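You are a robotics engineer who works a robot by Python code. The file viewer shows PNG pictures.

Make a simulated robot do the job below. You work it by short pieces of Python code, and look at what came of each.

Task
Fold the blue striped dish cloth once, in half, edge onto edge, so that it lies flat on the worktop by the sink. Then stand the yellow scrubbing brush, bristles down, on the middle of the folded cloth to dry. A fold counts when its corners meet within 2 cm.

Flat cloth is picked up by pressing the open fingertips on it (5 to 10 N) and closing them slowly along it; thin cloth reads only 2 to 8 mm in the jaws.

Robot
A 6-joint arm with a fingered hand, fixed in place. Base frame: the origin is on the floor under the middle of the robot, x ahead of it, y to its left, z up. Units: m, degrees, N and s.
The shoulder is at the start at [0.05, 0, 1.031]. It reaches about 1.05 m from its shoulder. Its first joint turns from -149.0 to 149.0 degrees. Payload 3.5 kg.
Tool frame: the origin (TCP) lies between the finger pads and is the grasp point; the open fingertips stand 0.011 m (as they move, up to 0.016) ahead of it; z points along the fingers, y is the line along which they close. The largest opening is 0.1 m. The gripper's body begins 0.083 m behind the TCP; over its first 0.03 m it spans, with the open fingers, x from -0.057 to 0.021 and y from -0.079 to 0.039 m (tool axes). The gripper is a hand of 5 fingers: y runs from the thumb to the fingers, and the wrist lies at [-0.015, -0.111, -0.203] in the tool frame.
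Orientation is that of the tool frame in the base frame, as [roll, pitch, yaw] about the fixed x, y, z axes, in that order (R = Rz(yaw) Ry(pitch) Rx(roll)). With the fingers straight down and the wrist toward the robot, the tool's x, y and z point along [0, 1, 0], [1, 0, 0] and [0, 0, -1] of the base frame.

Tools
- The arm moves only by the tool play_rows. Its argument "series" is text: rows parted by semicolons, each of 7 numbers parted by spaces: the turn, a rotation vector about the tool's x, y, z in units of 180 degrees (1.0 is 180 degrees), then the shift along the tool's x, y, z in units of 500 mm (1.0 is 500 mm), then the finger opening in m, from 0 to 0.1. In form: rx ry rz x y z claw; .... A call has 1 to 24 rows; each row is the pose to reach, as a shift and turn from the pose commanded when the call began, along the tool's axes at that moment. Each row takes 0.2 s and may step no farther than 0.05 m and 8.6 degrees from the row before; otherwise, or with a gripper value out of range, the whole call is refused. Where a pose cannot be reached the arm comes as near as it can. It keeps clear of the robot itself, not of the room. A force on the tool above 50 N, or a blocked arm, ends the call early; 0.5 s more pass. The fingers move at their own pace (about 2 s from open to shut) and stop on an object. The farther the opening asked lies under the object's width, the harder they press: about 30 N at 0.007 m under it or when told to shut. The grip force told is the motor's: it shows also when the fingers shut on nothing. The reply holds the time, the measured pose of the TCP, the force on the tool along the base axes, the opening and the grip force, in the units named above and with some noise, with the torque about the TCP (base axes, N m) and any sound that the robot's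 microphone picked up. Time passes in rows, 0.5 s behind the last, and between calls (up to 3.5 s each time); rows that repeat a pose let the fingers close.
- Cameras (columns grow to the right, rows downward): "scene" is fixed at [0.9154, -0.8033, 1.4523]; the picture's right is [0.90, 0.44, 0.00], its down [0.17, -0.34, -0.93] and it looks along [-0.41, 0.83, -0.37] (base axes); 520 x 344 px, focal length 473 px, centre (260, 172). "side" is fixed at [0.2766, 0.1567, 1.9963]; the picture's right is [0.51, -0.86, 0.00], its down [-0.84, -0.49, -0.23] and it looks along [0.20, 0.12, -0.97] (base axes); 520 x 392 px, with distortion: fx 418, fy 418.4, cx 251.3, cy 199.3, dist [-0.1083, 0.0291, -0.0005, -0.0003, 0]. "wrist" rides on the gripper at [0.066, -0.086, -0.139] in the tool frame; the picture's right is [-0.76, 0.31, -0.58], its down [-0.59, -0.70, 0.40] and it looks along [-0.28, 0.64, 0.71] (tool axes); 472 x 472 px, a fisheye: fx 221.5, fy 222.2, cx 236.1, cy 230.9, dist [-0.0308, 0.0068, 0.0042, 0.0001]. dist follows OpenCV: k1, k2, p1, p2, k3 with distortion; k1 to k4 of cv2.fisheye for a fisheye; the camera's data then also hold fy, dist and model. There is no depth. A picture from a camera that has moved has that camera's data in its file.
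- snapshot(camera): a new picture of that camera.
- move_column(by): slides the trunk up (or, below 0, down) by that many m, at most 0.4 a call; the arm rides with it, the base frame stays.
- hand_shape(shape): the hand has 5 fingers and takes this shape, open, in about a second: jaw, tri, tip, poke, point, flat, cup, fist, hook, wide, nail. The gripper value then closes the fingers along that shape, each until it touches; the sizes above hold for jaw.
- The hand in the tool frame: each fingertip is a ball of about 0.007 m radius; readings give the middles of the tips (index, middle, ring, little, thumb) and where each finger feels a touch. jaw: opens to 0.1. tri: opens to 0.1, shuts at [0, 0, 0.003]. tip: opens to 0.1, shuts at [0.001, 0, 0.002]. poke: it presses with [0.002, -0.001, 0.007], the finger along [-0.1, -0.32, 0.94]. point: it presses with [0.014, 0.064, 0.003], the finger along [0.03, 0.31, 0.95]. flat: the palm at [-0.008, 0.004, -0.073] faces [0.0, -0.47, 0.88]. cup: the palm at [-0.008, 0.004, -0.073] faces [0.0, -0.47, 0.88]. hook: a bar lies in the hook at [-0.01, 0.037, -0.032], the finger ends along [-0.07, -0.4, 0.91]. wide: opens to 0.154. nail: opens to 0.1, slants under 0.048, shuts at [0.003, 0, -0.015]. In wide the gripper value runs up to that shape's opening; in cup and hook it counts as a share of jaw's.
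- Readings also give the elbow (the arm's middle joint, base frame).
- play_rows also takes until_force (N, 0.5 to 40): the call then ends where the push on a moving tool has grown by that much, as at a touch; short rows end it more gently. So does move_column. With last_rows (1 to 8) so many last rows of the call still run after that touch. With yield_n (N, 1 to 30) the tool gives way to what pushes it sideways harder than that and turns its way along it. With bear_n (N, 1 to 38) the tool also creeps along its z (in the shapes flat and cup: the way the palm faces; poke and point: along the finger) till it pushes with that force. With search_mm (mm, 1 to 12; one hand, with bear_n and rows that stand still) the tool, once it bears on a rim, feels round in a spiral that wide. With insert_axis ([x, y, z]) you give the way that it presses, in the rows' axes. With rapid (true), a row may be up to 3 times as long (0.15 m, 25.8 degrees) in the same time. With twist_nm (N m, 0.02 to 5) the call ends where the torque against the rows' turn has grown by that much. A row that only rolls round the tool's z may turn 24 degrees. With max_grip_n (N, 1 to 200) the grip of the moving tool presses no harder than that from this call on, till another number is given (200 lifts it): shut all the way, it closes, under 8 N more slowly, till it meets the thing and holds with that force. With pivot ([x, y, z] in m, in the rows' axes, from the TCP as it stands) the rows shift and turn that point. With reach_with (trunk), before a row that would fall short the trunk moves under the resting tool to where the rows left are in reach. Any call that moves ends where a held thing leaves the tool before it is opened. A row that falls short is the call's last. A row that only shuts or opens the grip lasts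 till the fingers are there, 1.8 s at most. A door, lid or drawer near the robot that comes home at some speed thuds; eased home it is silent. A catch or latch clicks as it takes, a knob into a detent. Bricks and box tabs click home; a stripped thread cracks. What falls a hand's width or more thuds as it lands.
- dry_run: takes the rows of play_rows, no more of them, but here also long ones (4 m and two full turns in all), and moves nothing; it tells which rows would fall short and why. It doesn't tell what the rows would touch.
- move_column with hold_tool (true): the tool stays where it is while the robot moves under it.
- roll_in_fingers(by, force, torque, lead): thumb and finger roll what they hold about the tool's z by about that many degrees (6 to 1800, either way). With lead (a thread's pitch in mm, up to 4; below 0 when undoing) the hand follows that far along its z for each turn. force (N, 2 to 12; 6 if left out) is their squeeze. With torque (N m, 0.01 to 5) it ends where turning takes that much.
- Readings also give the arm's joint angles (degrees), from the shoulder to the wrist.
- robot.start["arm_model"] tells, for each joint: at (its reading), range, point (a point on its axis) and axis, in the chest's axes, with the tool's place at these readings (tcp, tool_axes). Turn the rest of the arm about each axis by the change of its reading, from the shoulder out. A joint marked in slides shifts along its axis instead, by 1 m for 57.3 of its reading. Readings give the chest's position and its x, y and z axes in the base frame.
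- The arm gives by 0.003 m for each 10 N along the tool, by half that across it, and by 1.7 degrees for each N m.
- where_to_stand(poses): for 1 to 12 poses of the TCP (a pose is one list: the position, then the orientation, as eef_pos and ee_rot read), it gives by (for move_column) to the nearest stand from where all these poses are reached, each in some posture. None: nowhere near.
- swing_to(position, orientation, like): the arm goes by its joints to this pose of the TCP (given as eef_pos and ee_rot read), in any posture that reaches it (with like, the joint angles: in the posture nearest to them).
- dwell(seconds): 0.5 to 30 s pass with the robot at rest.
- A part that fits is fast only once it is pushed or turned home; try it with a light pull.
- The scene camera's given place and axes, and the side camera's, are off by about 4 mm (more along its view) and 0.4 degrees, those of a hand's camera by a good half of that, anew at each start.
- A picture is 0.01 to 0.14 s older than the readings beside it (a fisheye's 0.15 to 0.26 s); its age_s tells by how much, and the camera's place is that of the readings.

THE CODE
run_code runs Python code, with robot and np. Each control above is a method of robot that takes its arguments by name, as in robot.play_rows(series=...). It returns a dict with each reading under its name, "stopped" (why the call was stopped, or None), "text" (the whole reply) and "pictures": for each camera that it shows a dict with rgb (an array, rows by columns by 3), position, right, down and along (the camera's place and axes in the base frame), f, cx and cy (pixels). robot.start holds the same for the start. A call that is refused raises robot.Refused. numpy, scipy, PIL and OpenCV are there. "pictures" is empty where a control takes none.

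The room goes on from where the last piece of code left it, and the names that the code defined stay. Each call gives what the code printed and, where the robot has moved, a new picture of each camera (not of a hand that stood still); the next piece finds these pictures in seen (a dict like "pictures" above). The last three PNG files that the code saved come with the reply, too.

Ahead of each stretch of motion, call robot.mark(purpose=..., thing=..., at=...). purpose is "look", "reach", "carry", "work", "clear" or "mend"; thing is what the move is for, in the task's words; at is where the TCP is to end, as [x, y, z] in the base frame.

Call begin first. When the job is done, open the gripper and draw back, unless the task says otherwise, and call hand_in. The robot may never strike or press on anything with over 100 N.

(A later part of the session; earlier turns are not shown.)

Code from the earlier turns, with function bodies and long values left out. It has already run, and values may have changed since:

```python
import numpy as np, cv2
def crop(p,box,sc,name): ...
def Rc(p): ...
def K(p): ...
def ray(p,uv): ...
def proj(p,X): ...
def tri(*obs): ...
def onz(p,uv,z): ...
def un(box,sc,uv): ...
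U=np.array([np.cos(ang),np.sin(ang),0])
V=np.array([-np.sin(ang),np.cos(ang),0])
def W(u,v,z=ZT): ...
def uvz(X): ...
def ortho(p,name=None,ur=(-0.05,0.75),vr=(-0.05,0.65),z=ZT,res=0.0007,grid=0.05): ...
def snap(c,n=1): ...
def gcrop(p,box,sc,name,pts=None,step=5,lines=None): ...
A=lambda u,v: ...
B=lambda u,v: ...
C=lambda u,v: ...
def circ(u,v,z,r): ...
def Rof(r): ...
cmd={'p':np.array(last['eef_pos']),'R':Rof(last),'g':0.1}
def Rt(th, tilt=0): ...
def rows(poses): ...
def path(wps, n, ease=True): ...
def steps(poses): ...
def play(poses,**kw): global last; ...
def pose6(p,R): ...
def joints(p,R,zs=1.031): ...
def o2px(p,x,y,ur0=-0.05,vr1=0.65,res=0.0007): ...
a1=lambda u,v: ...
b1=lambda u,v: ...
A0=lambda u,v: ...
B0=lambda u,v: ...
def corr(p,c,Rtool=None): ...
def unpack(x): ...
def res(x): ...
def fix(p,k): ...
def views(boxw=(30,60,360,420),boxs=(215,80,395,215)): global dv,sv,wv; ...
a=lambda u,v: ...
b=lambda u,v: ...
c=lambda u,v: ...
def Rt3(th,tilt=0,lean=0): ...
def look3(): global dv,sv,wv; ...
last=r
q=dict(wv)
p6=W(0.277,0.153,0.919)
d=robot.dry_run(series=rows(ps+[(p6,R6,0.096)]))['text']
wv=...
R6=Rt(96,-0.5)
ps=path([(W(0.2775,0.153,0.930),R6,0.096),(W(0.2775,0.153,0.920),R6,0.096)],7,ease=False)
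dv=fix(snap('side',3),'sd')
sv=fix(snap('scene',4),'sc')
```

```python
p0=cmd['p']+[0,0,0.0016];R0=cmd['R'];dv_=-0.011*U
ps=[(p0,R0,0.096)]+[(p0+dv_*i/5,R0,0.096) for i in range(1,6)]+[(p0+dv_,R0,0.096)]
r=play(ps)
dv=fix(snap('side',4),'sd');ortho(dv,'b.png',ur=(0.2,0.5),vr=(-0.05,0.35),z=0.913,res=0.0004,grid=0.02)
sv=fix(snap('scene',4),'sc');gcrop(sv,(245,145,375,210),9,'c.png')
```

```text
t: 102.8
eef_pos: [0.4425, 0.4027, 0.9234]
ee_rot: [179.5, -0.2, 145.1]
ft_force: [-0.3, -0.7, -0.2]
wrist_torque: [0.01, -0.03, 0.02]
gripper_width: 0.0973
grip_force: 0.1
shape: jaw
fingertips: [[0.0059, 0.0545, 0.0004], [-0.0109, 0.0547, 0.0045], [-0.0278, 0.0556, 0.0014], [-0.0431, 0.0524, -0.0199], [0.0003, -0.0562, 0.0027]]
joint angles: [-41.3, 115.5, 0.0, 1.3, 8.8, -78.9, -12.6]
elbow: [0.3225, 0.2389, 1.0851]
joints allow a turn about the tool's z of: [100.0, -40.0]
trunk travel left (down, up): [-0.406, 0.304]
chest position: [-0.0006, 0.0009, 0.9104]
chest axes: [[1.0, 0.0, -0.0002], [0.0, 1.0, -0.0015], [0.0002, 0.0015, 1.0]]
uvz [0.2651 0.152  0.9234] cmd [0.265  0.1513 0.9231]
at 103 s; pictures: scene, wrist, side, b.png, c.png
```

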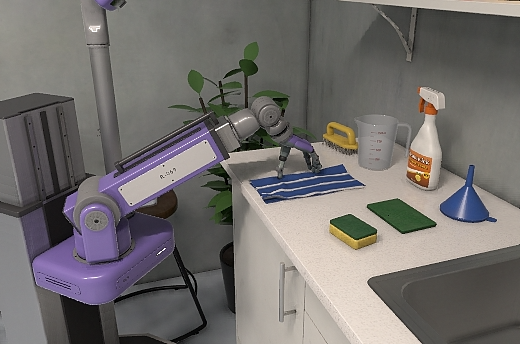

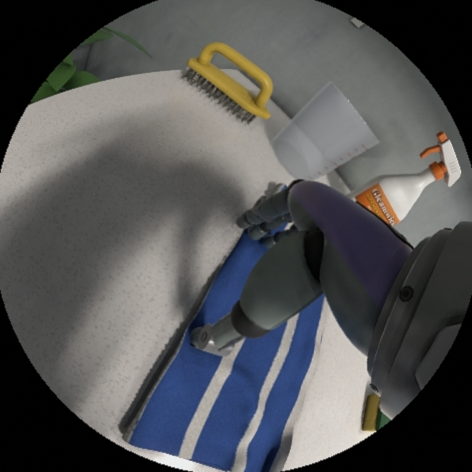

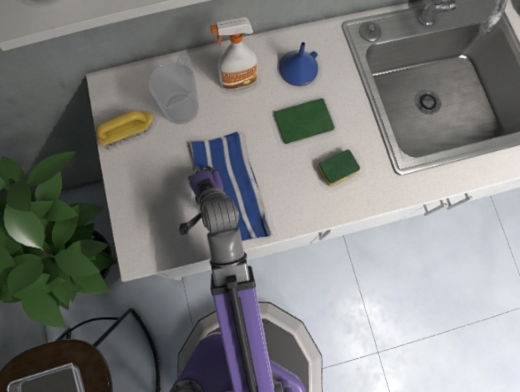

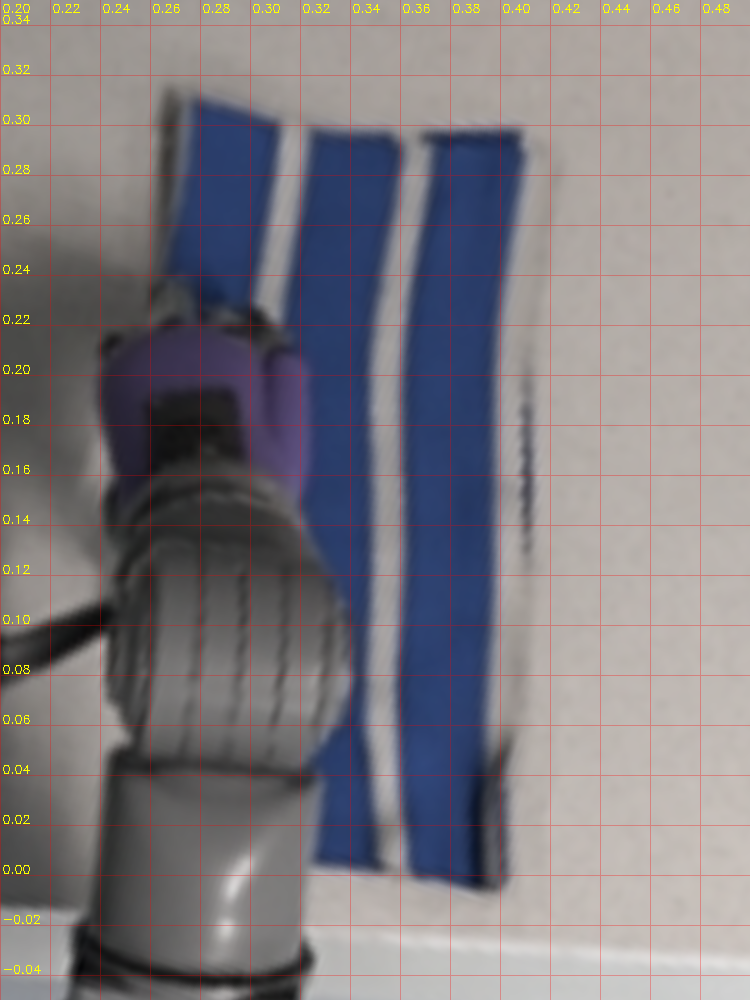

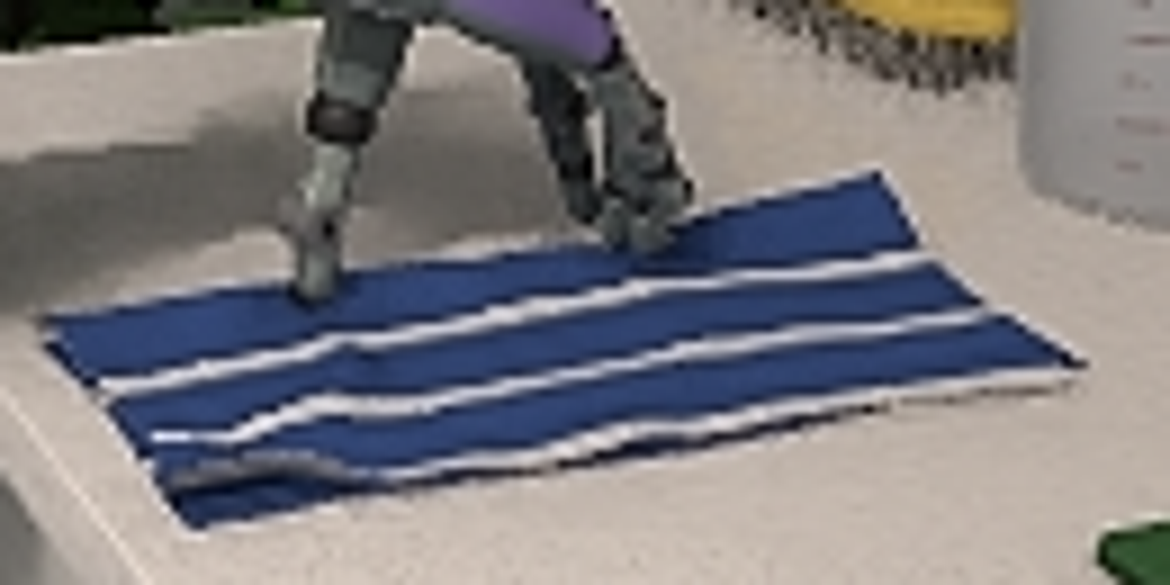

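```python
cmd.update(p=np.array(last['eef_pos']),R=Rof(last))
R7=Rt(86,-1);p7=W(0.2835,0.247,0.9230)
robot.mark(purpose='work',thing='blue striped dish cloth',at=list(map(float,p7-0.013*U)))
ps=path([(W(0.266,0.156,0.942),Rt(95),0.09),(W(0.275,0.20,0.952),Rt(90),0.072),(W(0.2835,0.244,0.941),R7,0.06),(p7,R7,0.06)],14)+[(p7,R7,0.06)]
print(steps(ps))
r=play(ps)
print([uvz(t) for t in np.array(last['eef_pos'])+Rof(last).apply(last['fingertips'])])
zb=min(t[2] for t in np.array(last['eef_pos'])+Rof(last).apply(last['fingertips']))
dz=float(np.clip(0.9190-zb,-0.002,0.002));print('dz',dz)
p0=cmd['p']+[0,0,dz];dv_=-0.013*U+0.002*V
ps=[(p0+dv_*i/6,R7,0.06) for i in range(1,7)]+[(p0+dv_,R7,0.06)]
r=play(ps)
dv=fix(snap('side',4),'sd');ortho(dv,'b.png',ur=(0.2,0.5),vr=(-0.05,0.35),z=0.913,res=0.0004,grid=0.02)
sv=fix(snap('scene',4),'sc');gcrop(sv,(245,145,375,210),9,'c.png')
```

```text
(np.float64(0.014311480387597542), np.float64(1.4301181956626021))
t: 107.1
eef_pos: [0.5202, 0.4617, 0.9224]
ee_rot: [179.5, 0.1, 135.1]
ft_force: [-0.1, 0.7, 3.4]
wrist_torque: [-0.12, 0.09, 0.01]
gripper_width: 0.0608
grip_force: 0.1
shape: jaw
fingertips: [[0.0055, 0.0369, 0.0038], [-0.0108, 0.0364, 0.0041], [-0.0273, 0.0377, -0.0002], [-0.0428, 0.0382, -0.0141], [0.0004, -0.0381, 0.0036]]
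joint angles: [-42.7, 111.6, 0.0, 6.1, 1.5, -74.1, -2.3]
elbow: [0.3821, 0.3064, 1.09]
joints allow a turn about the tool's z of: [100.0, -50.0]
trunk travel left (down, up): [-0.406, 0.304]
chest position: [-0.0006, 0.0009, 0.9105]
chest axes: [[1.0, 0.0, -0.0002], [0.0, 1.0, -0.0015], [0.0002, 0.0015, 1.0]]
uvz [0.285  0.2475 0.9224] cmd [0.2835 0.247  0.923 ]
[array([0.2821, 0.2847, 0.9189]), array([0.2983, 0.2831, 0.9186]), array([0.3148, 0.2833, 0.923 ]), array([0.3303, 0.2826, 0.9369]), array([0.2821, 0.2096, 0.9185])]
dz 0.0005330360675647183
t: 108.8
eef_pos: [0.5116, 0.4712, 0.9225]
ee_rot: [179.6, 0.1, 135.2]
ft_force: [0.0, -0.5, 3.1]
wrist_torque: [-0.08, 0.07, 0.03]
gripper_width: 0.0611
grip_force: 0.1
shape: jaw
fingertips: [[0.0055, 0.0369, 0.0038], [-0.0108, 0.0364, 0.0041], [-0.0273, 0.0377, -0.0002], [-0.0428, 0.0382, -0.0141], [0.0004, -0.0381, 0.0036]]
joint angles: [-44.1, 111.5, 0.0, 6.2, 0.6, -74.1, -1.1]
elbow: [0.3763, 0.3131, 1.0894]
joints allow a turn about the tool's z of: [100.0, -50.0]
trunk travel left (down, up): [-0.406, 0.304]
chest position: [-0.0006, 0.0009, 0.9105]
chest axes: [[1.0, 0.0, -0.0003], [0.0, 1.0, -0.0015], [0.0003, 0.0015, 1.0]]
uvz [0.2723 0.249  0.9225] cmd [0.2705 0.249  0.9235]
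at 109 s; pictures: scene, wrist, side, b.png, c.png
```

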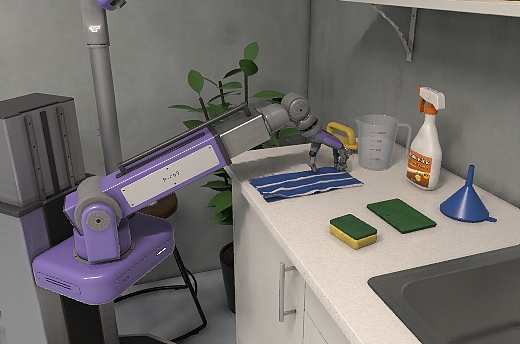

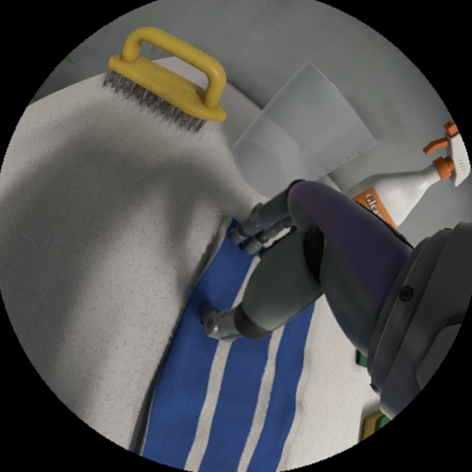

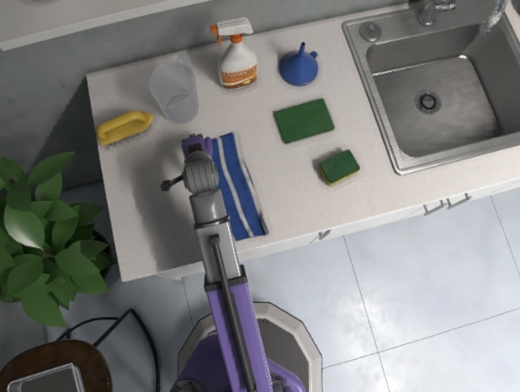

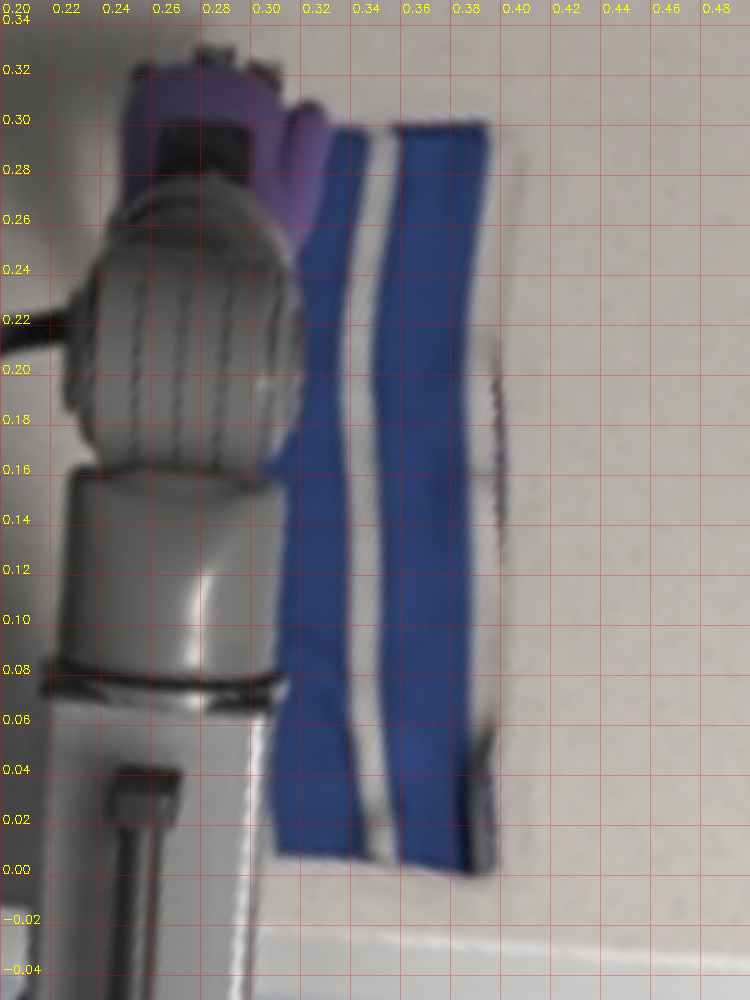

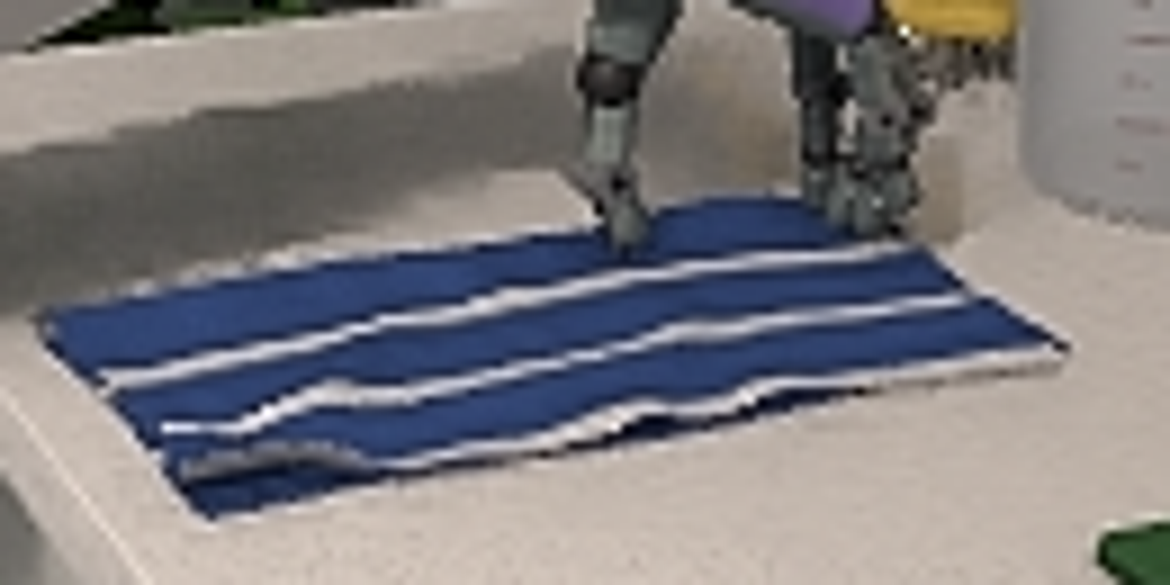

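```python
dv=fix(snap('side',8),'sd');q=dict(dv);q['rgb']=(255*np.clip(dv['rgb']/200.,0,1)**0.7).astype(np.uint8)
gcrop(q,(235,200,285,250),18,'a.png')
sv=fix(snap('scene',8),'sc');q=dict(sv);q['rgb']=(255*np.clip(sv['rgb']/230.,0,1)**0.7).astype(np.uint8)
gcrop(q,(252,180,302,210),20,'b.png')
```

```text
at 109 s; pictures: a.png, b.png
```

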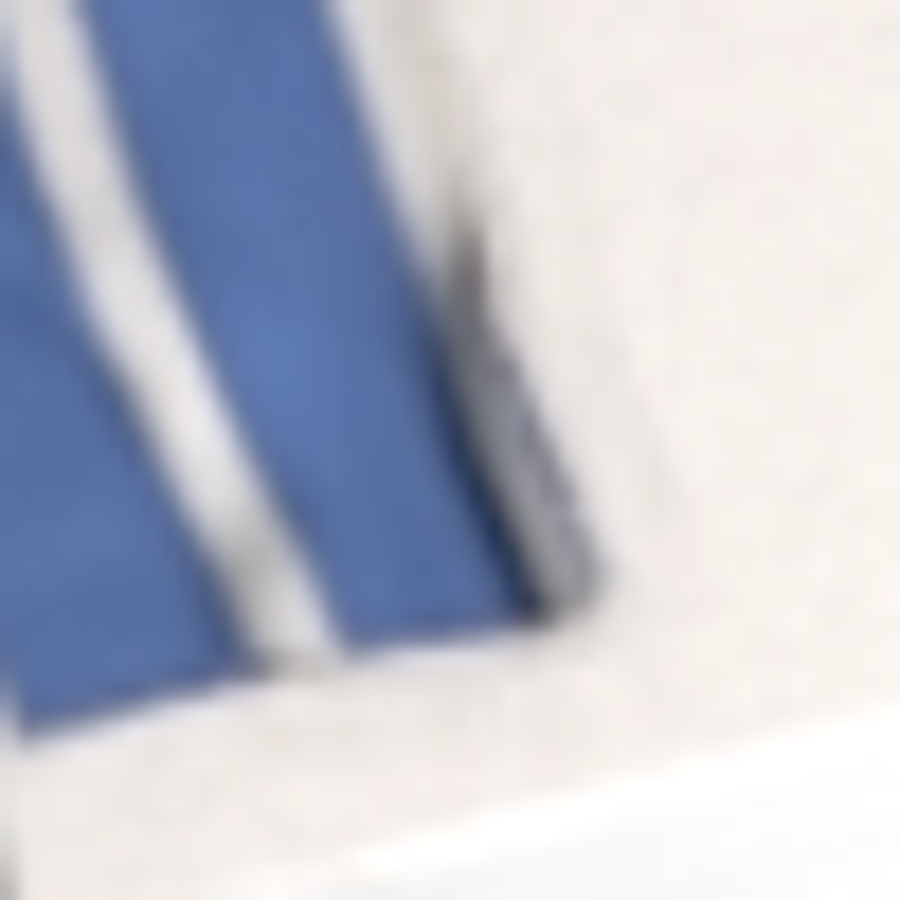

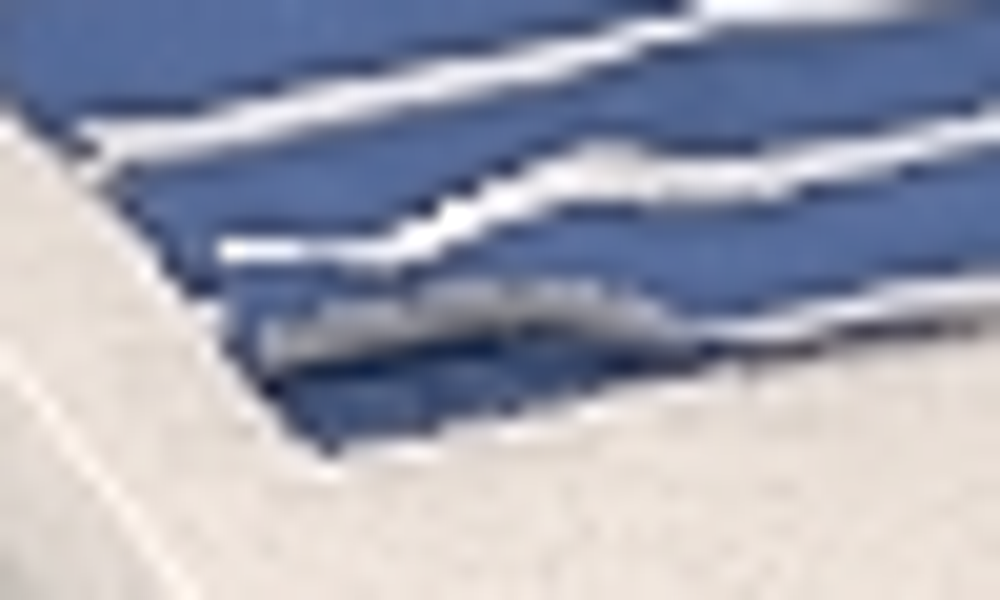

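```python
a=lambda u,v:un((235,200),18,(u,v)); b=lambda u,v:un((252,180),20,(u,v))
lo=onz(sv,b(322,463),0.911);print('lower',uvz(lo),uvz(onz(dv,a(607,590),0.911)))
for n,o in [('top tip',[(dv,a(585,615)),(sv,b(265,370))]),('blue corner',[(dv,a(540,625)),(sv,b(262,322))]),('stripe end',[(dv,a(310,660)),(sv,b(218,250))]),('arch',[(dv,a(500,410)),(sv,b(510,325))]),('ridge',[(dv,a(150,310)),(sv,b(590,165))])]:
    X,e=tri(*o);print(n,uvz(X),e,round(np.linalg.norm(X-lo),4))
```

```text
lower [0.4009 0.0017 0.911 ] [0.3985 0.0023 0.911 ]
top tip [ 0.3931 -0.0023  0.9218] [0.0007, 0.0007] 0.0139
blue corner [ 0.3866 -0.001   0.9255] [0.0003, 0.0003] 0.0205
stripe end [0.354  0.006  0.9206] [0.001, 0.001] 0.0481
arch [0.3918 0.0317 0.9211] [0.0009, 0.0009] 0.0329
ridge [0.3485 0.0629 0.9206] [0.0017, 0.0017] 0.0811
at 109 s; pictures: none, as the robot has not moved
```

```python
robot.mark(purpose='clear',thing='blue striped dish cloth',at=list(map(float,W(0.265,0.245,0.975))))
ps=path([(W(0.270,0.249,0.945),R7,0.06),(W(0.262,0.245,0.978),Rt(88),0.06)],6)
r=play(ps)
dv=fix(snap('side',4),'sd');ortho(dv,'b.png',ur=(0.2,0.5),vr=(-0.05,0.35),z=0.913,res=0.0004,grid=0.02)
sv=fix(snap('scene',6),'sc');gcrop(sv,(245,145,375,210),9,'c.png')
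wv=fix(snap('wrist',3),'w');gcrop(wv,(130,190,350,472),4,'a.png')
```

```text
t: 110.4
eef_pos: [0.5034, 0.4756, 0.9782]
ee_rot: [-179.9, 0.0, 137.1]
ft_force: [-0.2, 0.6, -0.3]
wrist_torque: [-0.02, 0.0, -0.03]
gripper_width: 0.0611
grip_force: 0.1
shape: jaw
fingertips: [[0.0055, 0.0369, 0.0038], [-0.0108, 0.0364, 0.0041], [-0.0273, 0.0377, -0.0002], [-0.0428, 0.0382, -0.0141], [0.0004, -0.0381, 0.0036]]
joint angles: [-44.5, 116.5, 0.0, 7.4, 1.6, -79.6, -2.3]
elbow: [0.3768, 0.3211, 1.1381]
joints allow a turn about the tool's z of: [90.0, -50.0]
trunk travel left (down, up): [-0.406, 0.304]
chest position: [-0.0002, 0.0019, 0.9106]
chest axes: [[1.0, 0.0, -0.0003], [0.0, 1.0, -0.0016], [0.0003, 0.0016, 1.0]]
uvz [0.2632 0.247  0.9782] cmd [0.262 0.245 0.978]
at 110 s; pictures: scene, wrist, side, b.png, c.png, a.png
```

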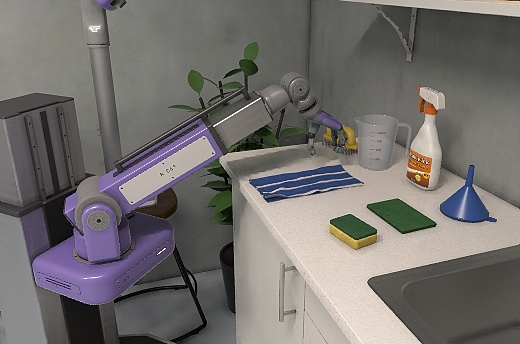

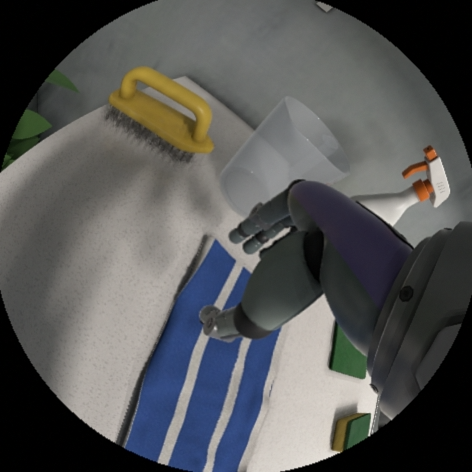

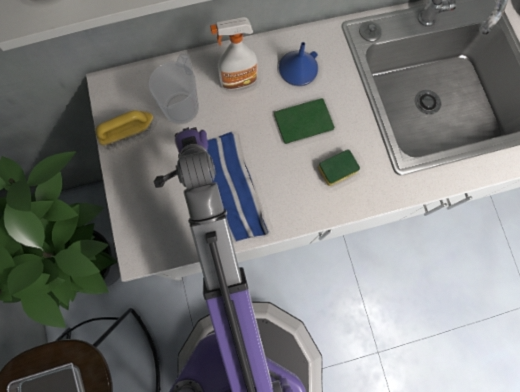

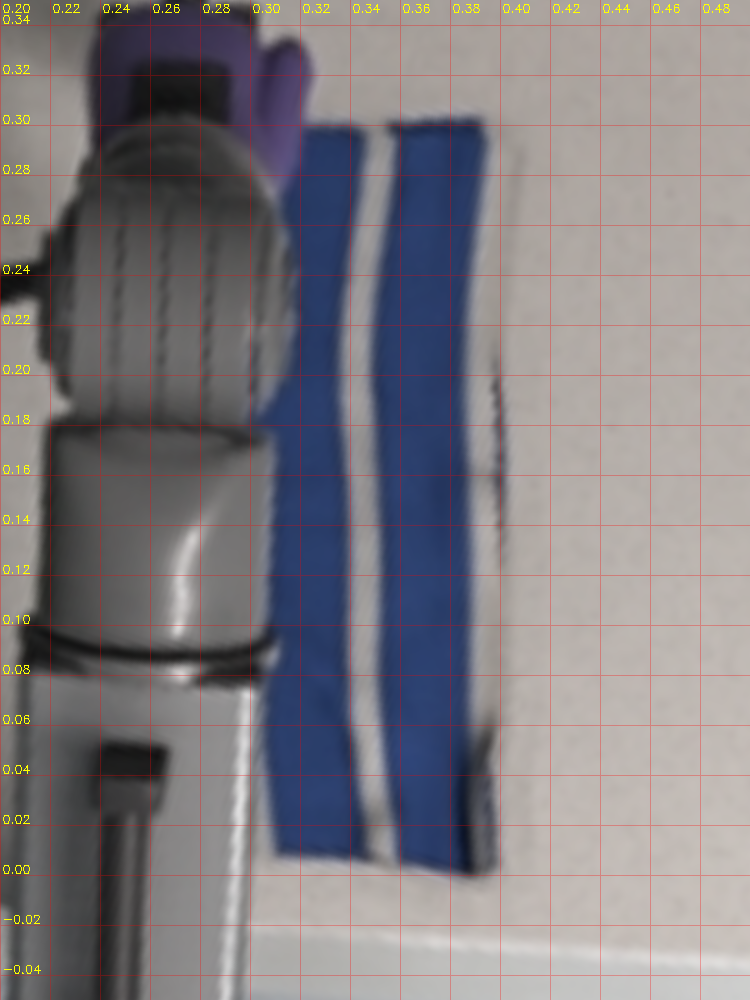

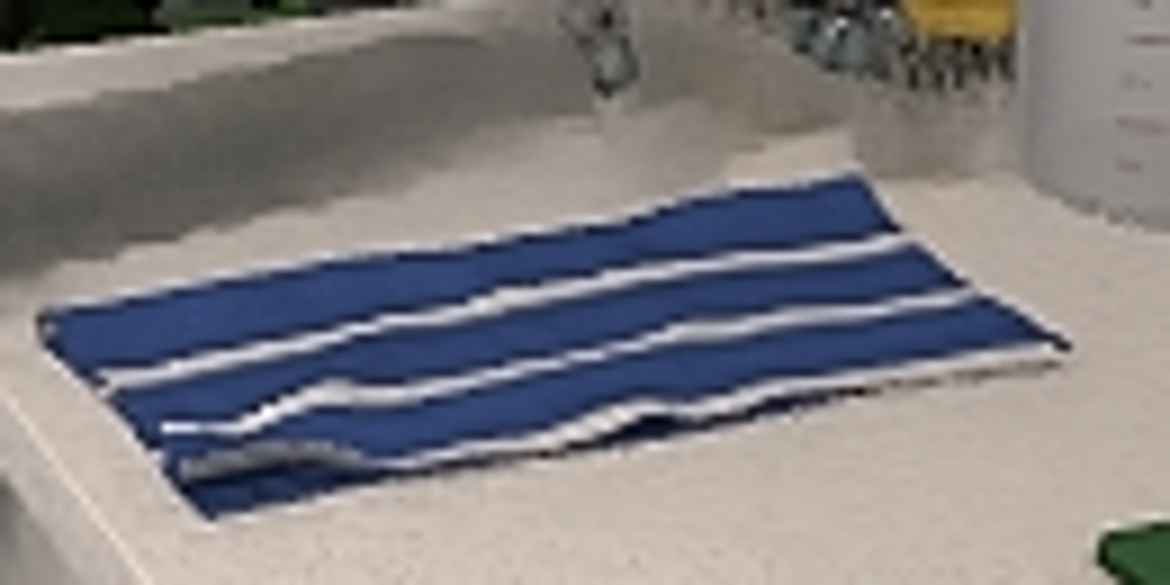

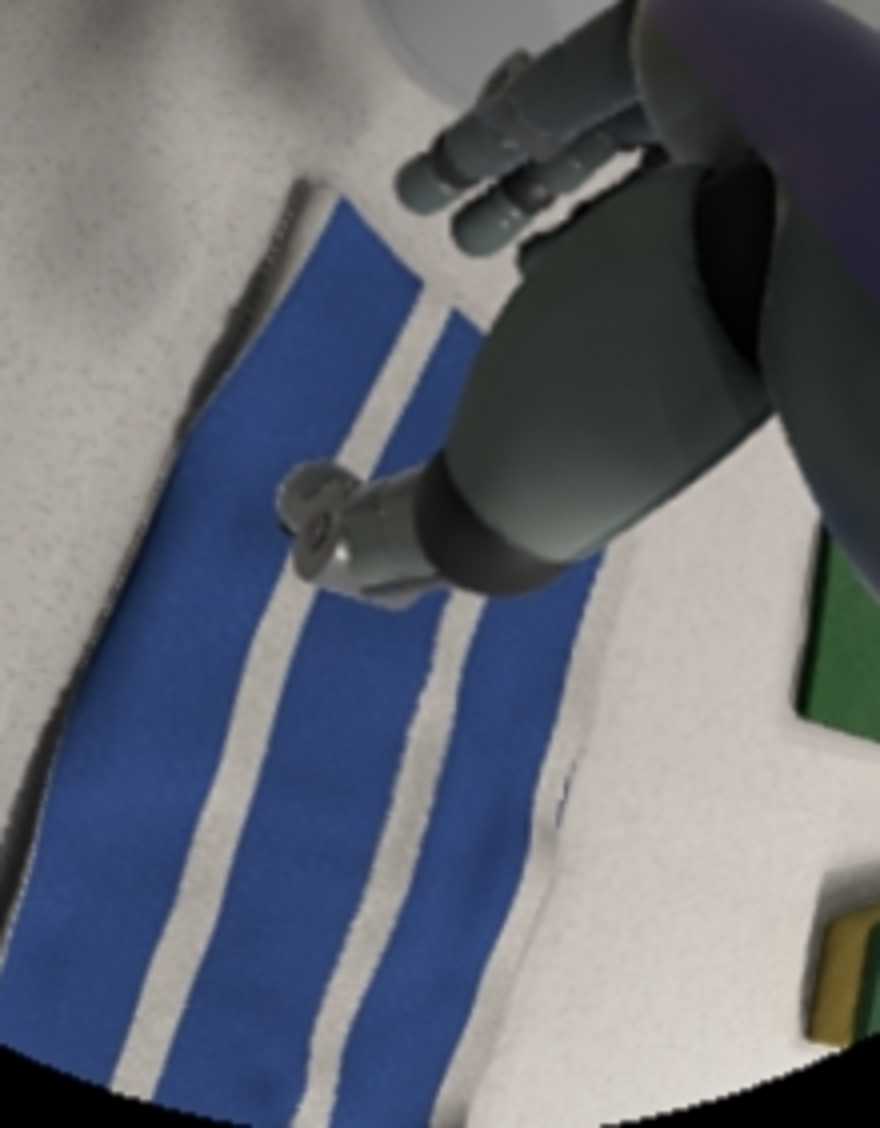

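```python
print('spout',uvz(tri((sv,(354.5,118.5)),(dv,(157,106)))[0]))
Rb=Rt(94)
robot.mark(purpose='reach',thing='yellow scrubbing brush',at=list(map(float,W(0.111,0.394,0.990))))
ps=path([(W(0.165,0.275,1.03),Rt(91),0.06),(W(0.118,0.35,1.045),Rt(93),0.062),(W(0.111,0.394,1.04),Rb,0.064)],12);print(steps(ps))
d=robot.dry_run(series=rows(ps+[(W(0.111,0.394,0.99),Rb,0.06)]))['text'];print(d)
if d.startswith('every'):
    r=play(ps)
    wv=fix(snap('wrist',3),'w');sv=fix(snap('scene',4),'sc');dv=fix(snap('side',4),'sd')
    H=[np.array([W(0.056,0.3885,0.948),W(0.063,0.389,0.989),W(0.161,0.396,0.989),W(0.174,0.397,0.948)])]
    tips=np.array(last['eef_pos'])+Rof(last).apply(last['fingertips'])
    gcrop(wv,(100,200,300,380),5,'a.png',lines=H,pts=tips)
    gcrop(sv,(305,70,385,165),10,'b.png',lines=H,pts=tips)
    ortho(dv,'c.png',ur=(0.2,0.5),vr=(-0.05,0.35),z=0.913,res=0.0004,grid=0.02)
```

```text
spout [0.2269 0.3703 1.0503]
(np.float64(0.02748917884494157), np.float64(0.6598493336250739))
every row is in reach
fingertips at the last pose, as now bent (base frame): [[0.503, 0.72, 0.985], [0.517, 0.709, 0.985], [0.53, 0.7, 0.989], [0.544, 0.692, 1.003], [0.463, 0.656, 0.986]]
t: 113.3
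eef_pos: [0.485, 0.6868, 1.0388]
ee_rot: [-179.9, -0.2, 142.9]
ft_force: [-0.5, -0.2, -0.5]
wrist_torque: [-0.01, 0.02, -0.01]
gripper_width: 0.0652
grip_force: 0.0
shape: jaw
fingertips: [[0.0064, 0.0391, 0.0034], [-0.011, 0.0394, 0.0032], [-0.0272, 0.0388, 0.0003], [-0.0422, 0.0405, -0.0148], [-0.0007, -0.041, 0.0026]]
joint angles: [-57.0, 115.4, 0.0, 16.9, -2.4, -78.5, 3.8]
elbow: [0.3786, 0.5098, 1.1986]
joints allow a turn about the tool's z of: [50.0, -40.0]
trunk travel left (down, up): [-0.406, 0.304]
chest position: [-0.0002, 0.0023, 0.9106]
chest axes: [[1.0, 0.0, -0.0003], [0.0, 1.0, -0.0021], [0.0003, 0.0021, 1.0]]
uvz [0.1108 0.3943 1.0388] cmd [0.111 0.394 1.04 ]
at 113 s; pictures: scene, wrist, side, a.png, b.png, c.png
```

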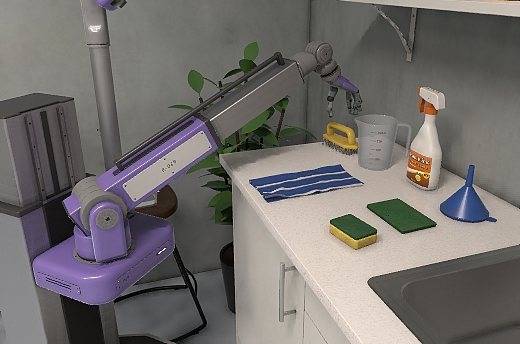

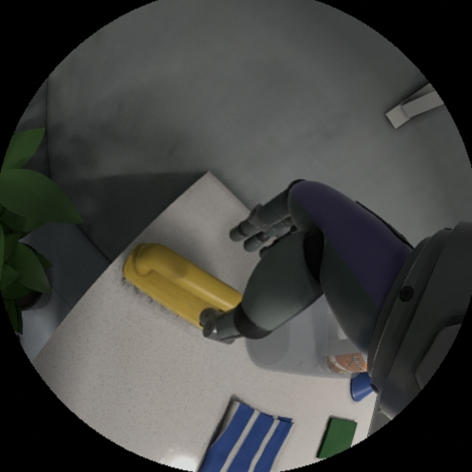

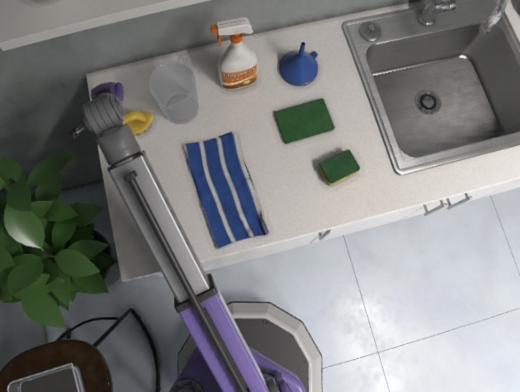

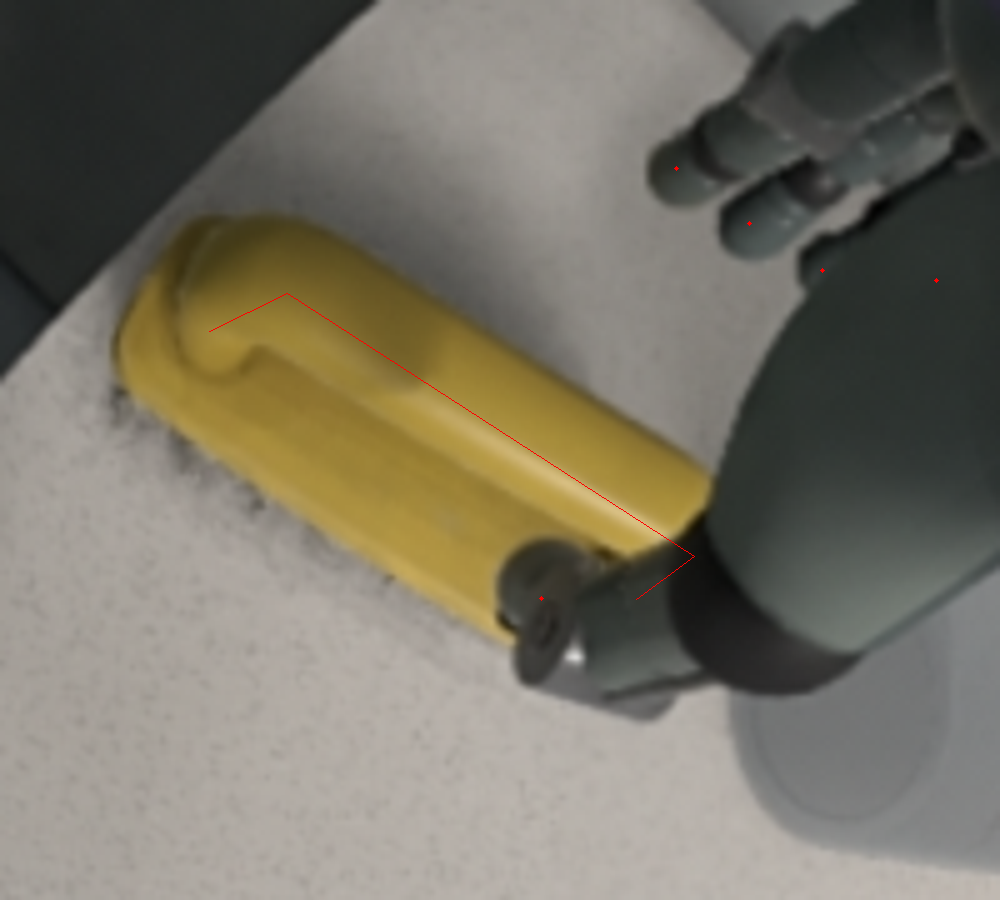

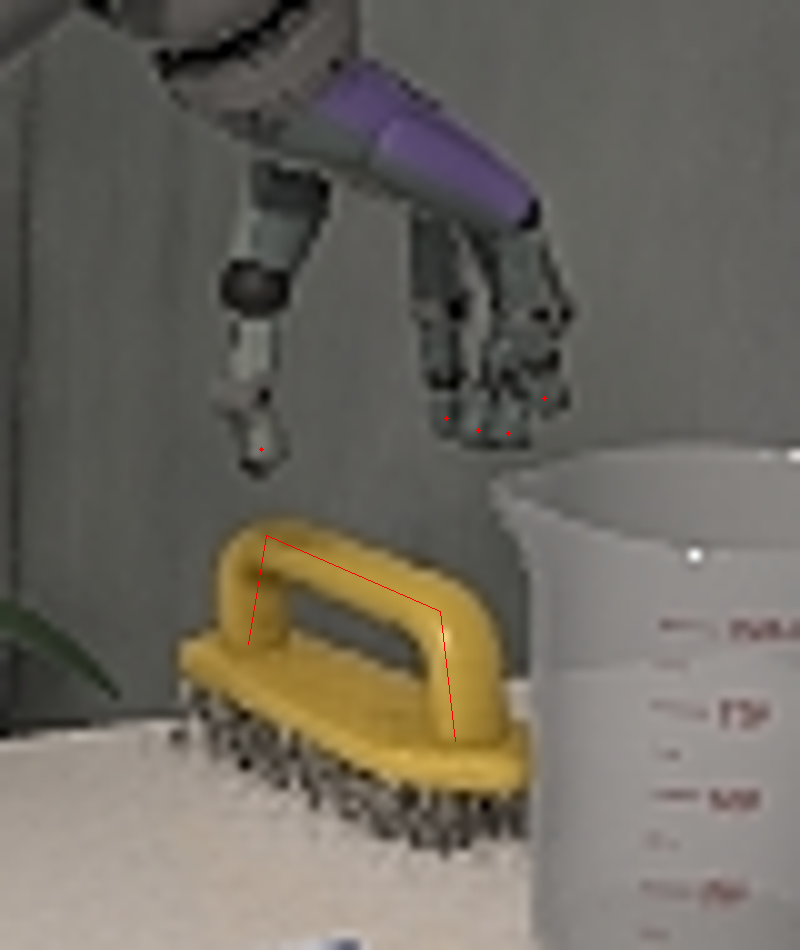

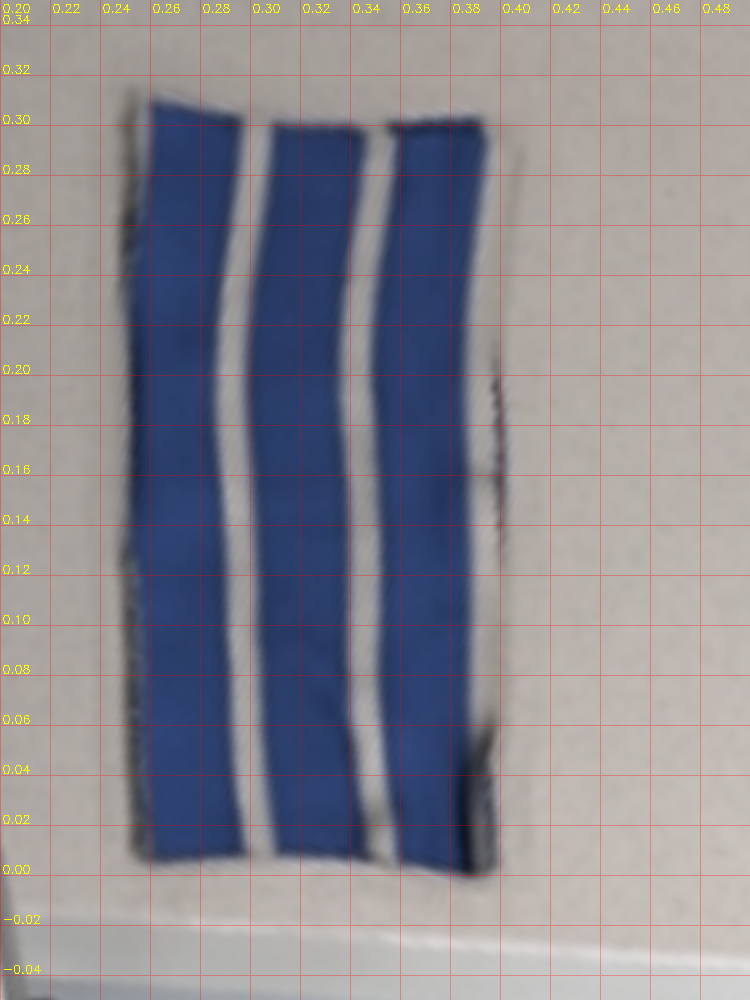

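```python
cmd.update(p=np.array(last['eef_pos']),R=Rof(last))
pb=W(0.113,0.3945,0.9905)
robot.mark(purpose='reach',thing='yellow scrubbing brush',at=list(map(float,pb)))
ps=path([(pb,Rb,0.048)],6)+[(pb,Rb,0.04),(pb,Rb,0.033),(pb,Rb,0.026),(pb,Rb,0.0),(pb,Rb,0.0),(pb,Rb,0.0),(pb,Rb,0.0)]
r=play(ps,max_grip_n=12)
wv=fix(snap('wrist',2),'w');gcrop(wv,(110,190,310,370),5,'a.png')
sv=fix(snap('scene',3),'sc');gcrop(sv,(305,85,385,165),11,'b.png')
```

```text
t: 117.7
eef_pos: [0.4865, 0.6858, 0.9905]
ee_rot: [-180.0, -0.2, 142.9]
ft_force: [-0.3, 0.8, 0.1]
mean force: [-0.23, 0.04, 0.15]
wrist_torque: [-0.01, -0.02, 0.01]
gripper_width: 0.0253
grip_force: 12.3
shape: jaw
fingertips: [[0.0058, 0.0191, 0.0034], [-0.0117, 0.0193, 0.0041], [-0.028, 0.019, 0.0004], [-0.0434, 0.0179, -0.0124], [0.0013, -0.0173, 0.0025]]
touch: [[0.0059, 0.0143, 0.0041], [-0.0111, 0.0145, 0.0045], [-0.0272, 0.0141, 0.0012], -, [0.0008, -0.0124, 0.0016]]
joint angles: [-56.9, 112.1, 0.0, 15.7, -2.3, -75.1, 3.8]
elbow: [0.3781, 0.5074, 1.1575]
joints allow a turn about the tool's z of: [60.0, -50.0]
trunk travel left (down, up): [-0.406, 0.304]
chest position: [-0.0002, 0.0023, 0.9106]
chest axes: [[1.0, 0.0, -0.0003], [0.0, 1.0, -0.0021], [0.0003, 0.0021, 1.0]]
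uvz [0.1126 0.3945 0.9905] cmd [0.113  0.3945 0.9905]
at 118 s; pictures: scene, wrist, side, a.png, b.png
```

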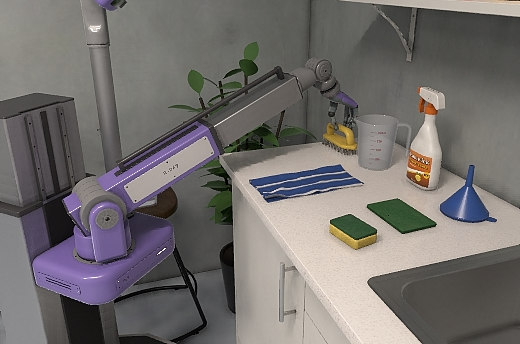

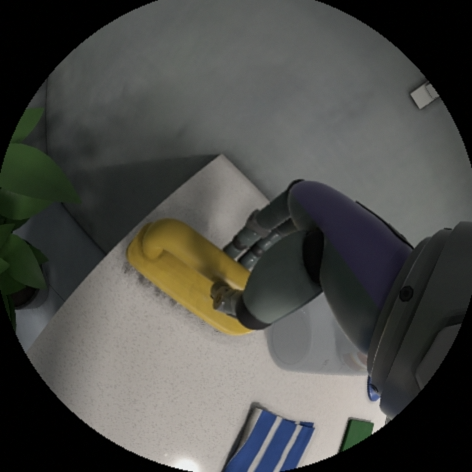

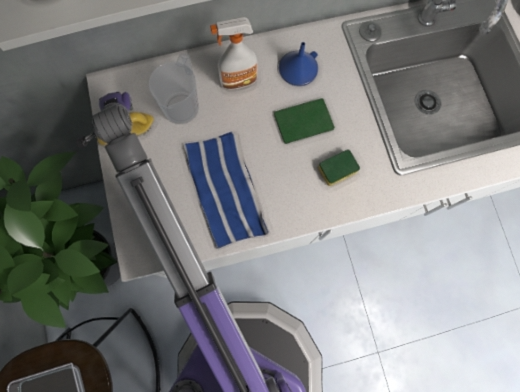

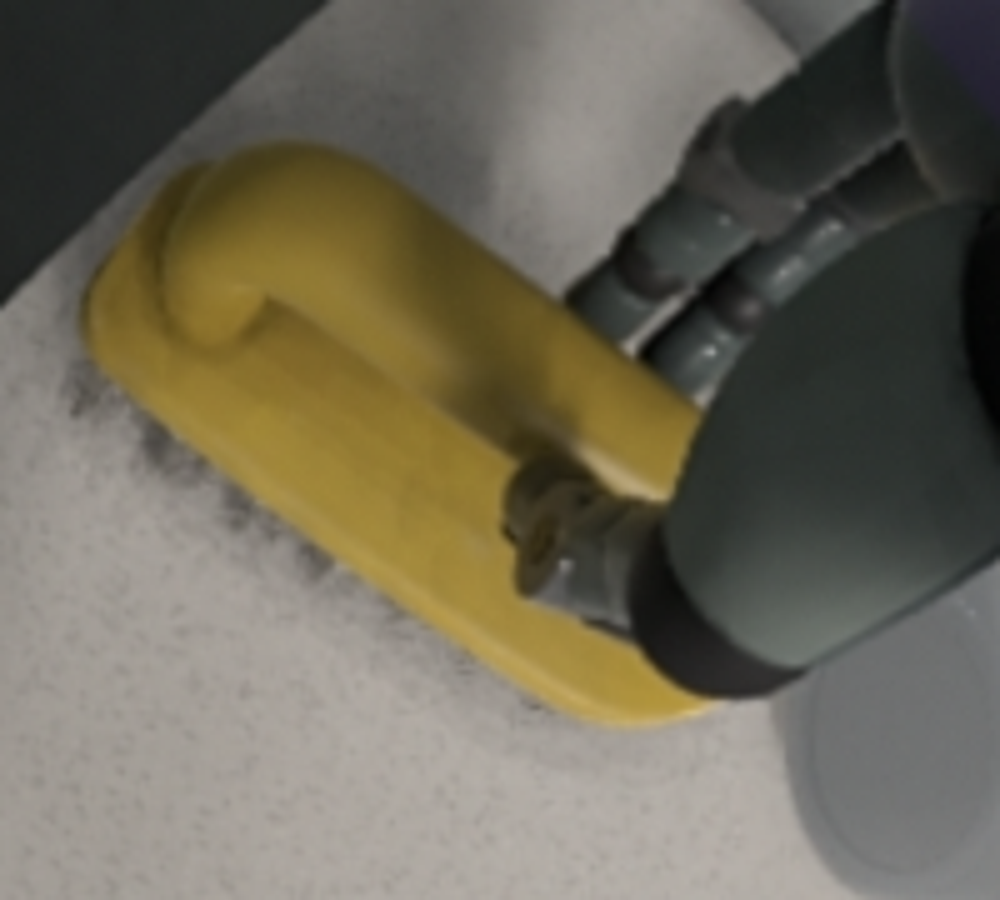

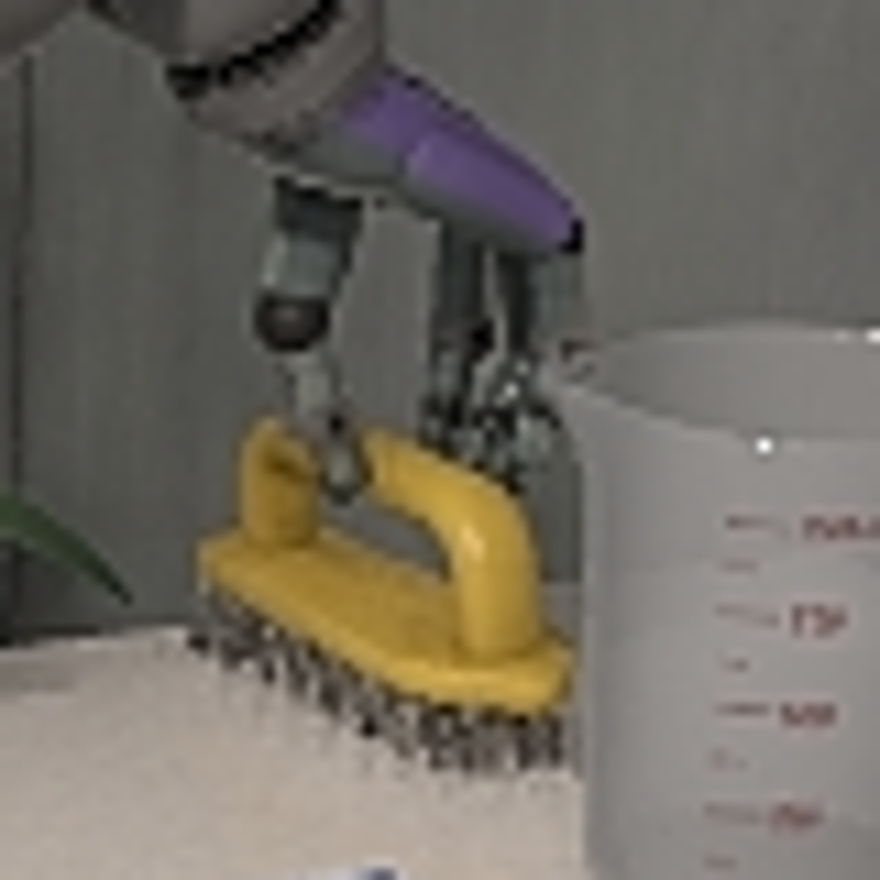

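```python
Rf=Rt(2);pf=W(0.326,0.158,0.993)
robot.mark(purpose='carry',thing='yellow scrubbing brush',at=list(map(float,pf)))
ps=path([(W(0.111,0.385,1.015),Rt(94),0),(W(0.125,0.30,1.035),Rt(80),0),(W(0.225,0.20,1.038),Rt(38),0),(W(0.315,0.160,1.022),Rt(7),0),(W(0.326,0.158,1.008),Rf,0)],24);print(steps(ps),max(joints(p,R,0.9105)['j5'] for p,R,g in ps))
d=robot.dry_run(series=rows(ps))['text'];print(d)
if d.startswith('every'):
    r=play(ps)
    wv=fix(snap('wrist',2),'w');gcrop(wv,(60,130,360,430),3,'a.png')
    sv=fix(snap('scene',4),'sc');gcrop(sv,(245,120,375,210),8,'b.png')
    dv=fix(snap('side',3),'sd');ortho(dv,'c.png',ur=(0.2,0.5),vr=(-0.05,0.35),z=0.96,res=0.0004,grid=0.02)
```

```text
(np.float64(0.022107392583701466), np.float64(6.347875483397369)) 112.5
every row is in reach
fingertips at the last pose, as now bent (base frame): [[0.513, 0.36, 1.005], [0.502, 0.346, 1.005], [0.492, 0.333, 1.008], [0.481, 0.322, 1.021], [0.482, 0.378, 1.007]]
t: 123.0
eef_pos: [0.4947, 0.3656, 1.0103]
ee_rot: [179.8, 0.0, 51.1]
ft_force: [-0.1, 0.4, -1.6]
wrist_torque: [-0.02, 0.0, -0.01]
gripper_width: 0.0252
grip_force: 12.5
shape: jaw
fingertips: [[0.0058, 0.0191, 0.0034], [-0.011, 0.0183, 0.0028], [-0.0273, 0.0204, 0.0001], [-0.0434, 0.0179, -0.0124], [-0.0002, -0.0168, 0.0024]]
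touch: [[0.0054, 0.0146, 0.0042], [-0.0105, 0.0137, 0.0027], [-0.0265, 0.015, 0.0019], -, [-0.0003, -0.0118, 0.0018]]
joint angles: [-50.6, 118.9, 0.0, 8.3, -40.8, -112.3, 71.1]
elbow: [0.3407, 0.3552, 1.1654]
joints allow a turn about the tool's z of: [0.0, -130.0]
trunk travel left (down, up): [-0.406, 0.304]
chest position: [-0.0002, 0.0019, 0.9106]
chest axes: [[1.0, 0.0, -0.0003], [0.0, 1.0, -0.0017], [0.0003, 0.0017, 1.0]]
uvz [0.3288 0.1583 1.0103] cmd [0.326 0.158 1.008]
at 123 s; pictures: scene, wrist, side, a.png, b.png, c.png
```

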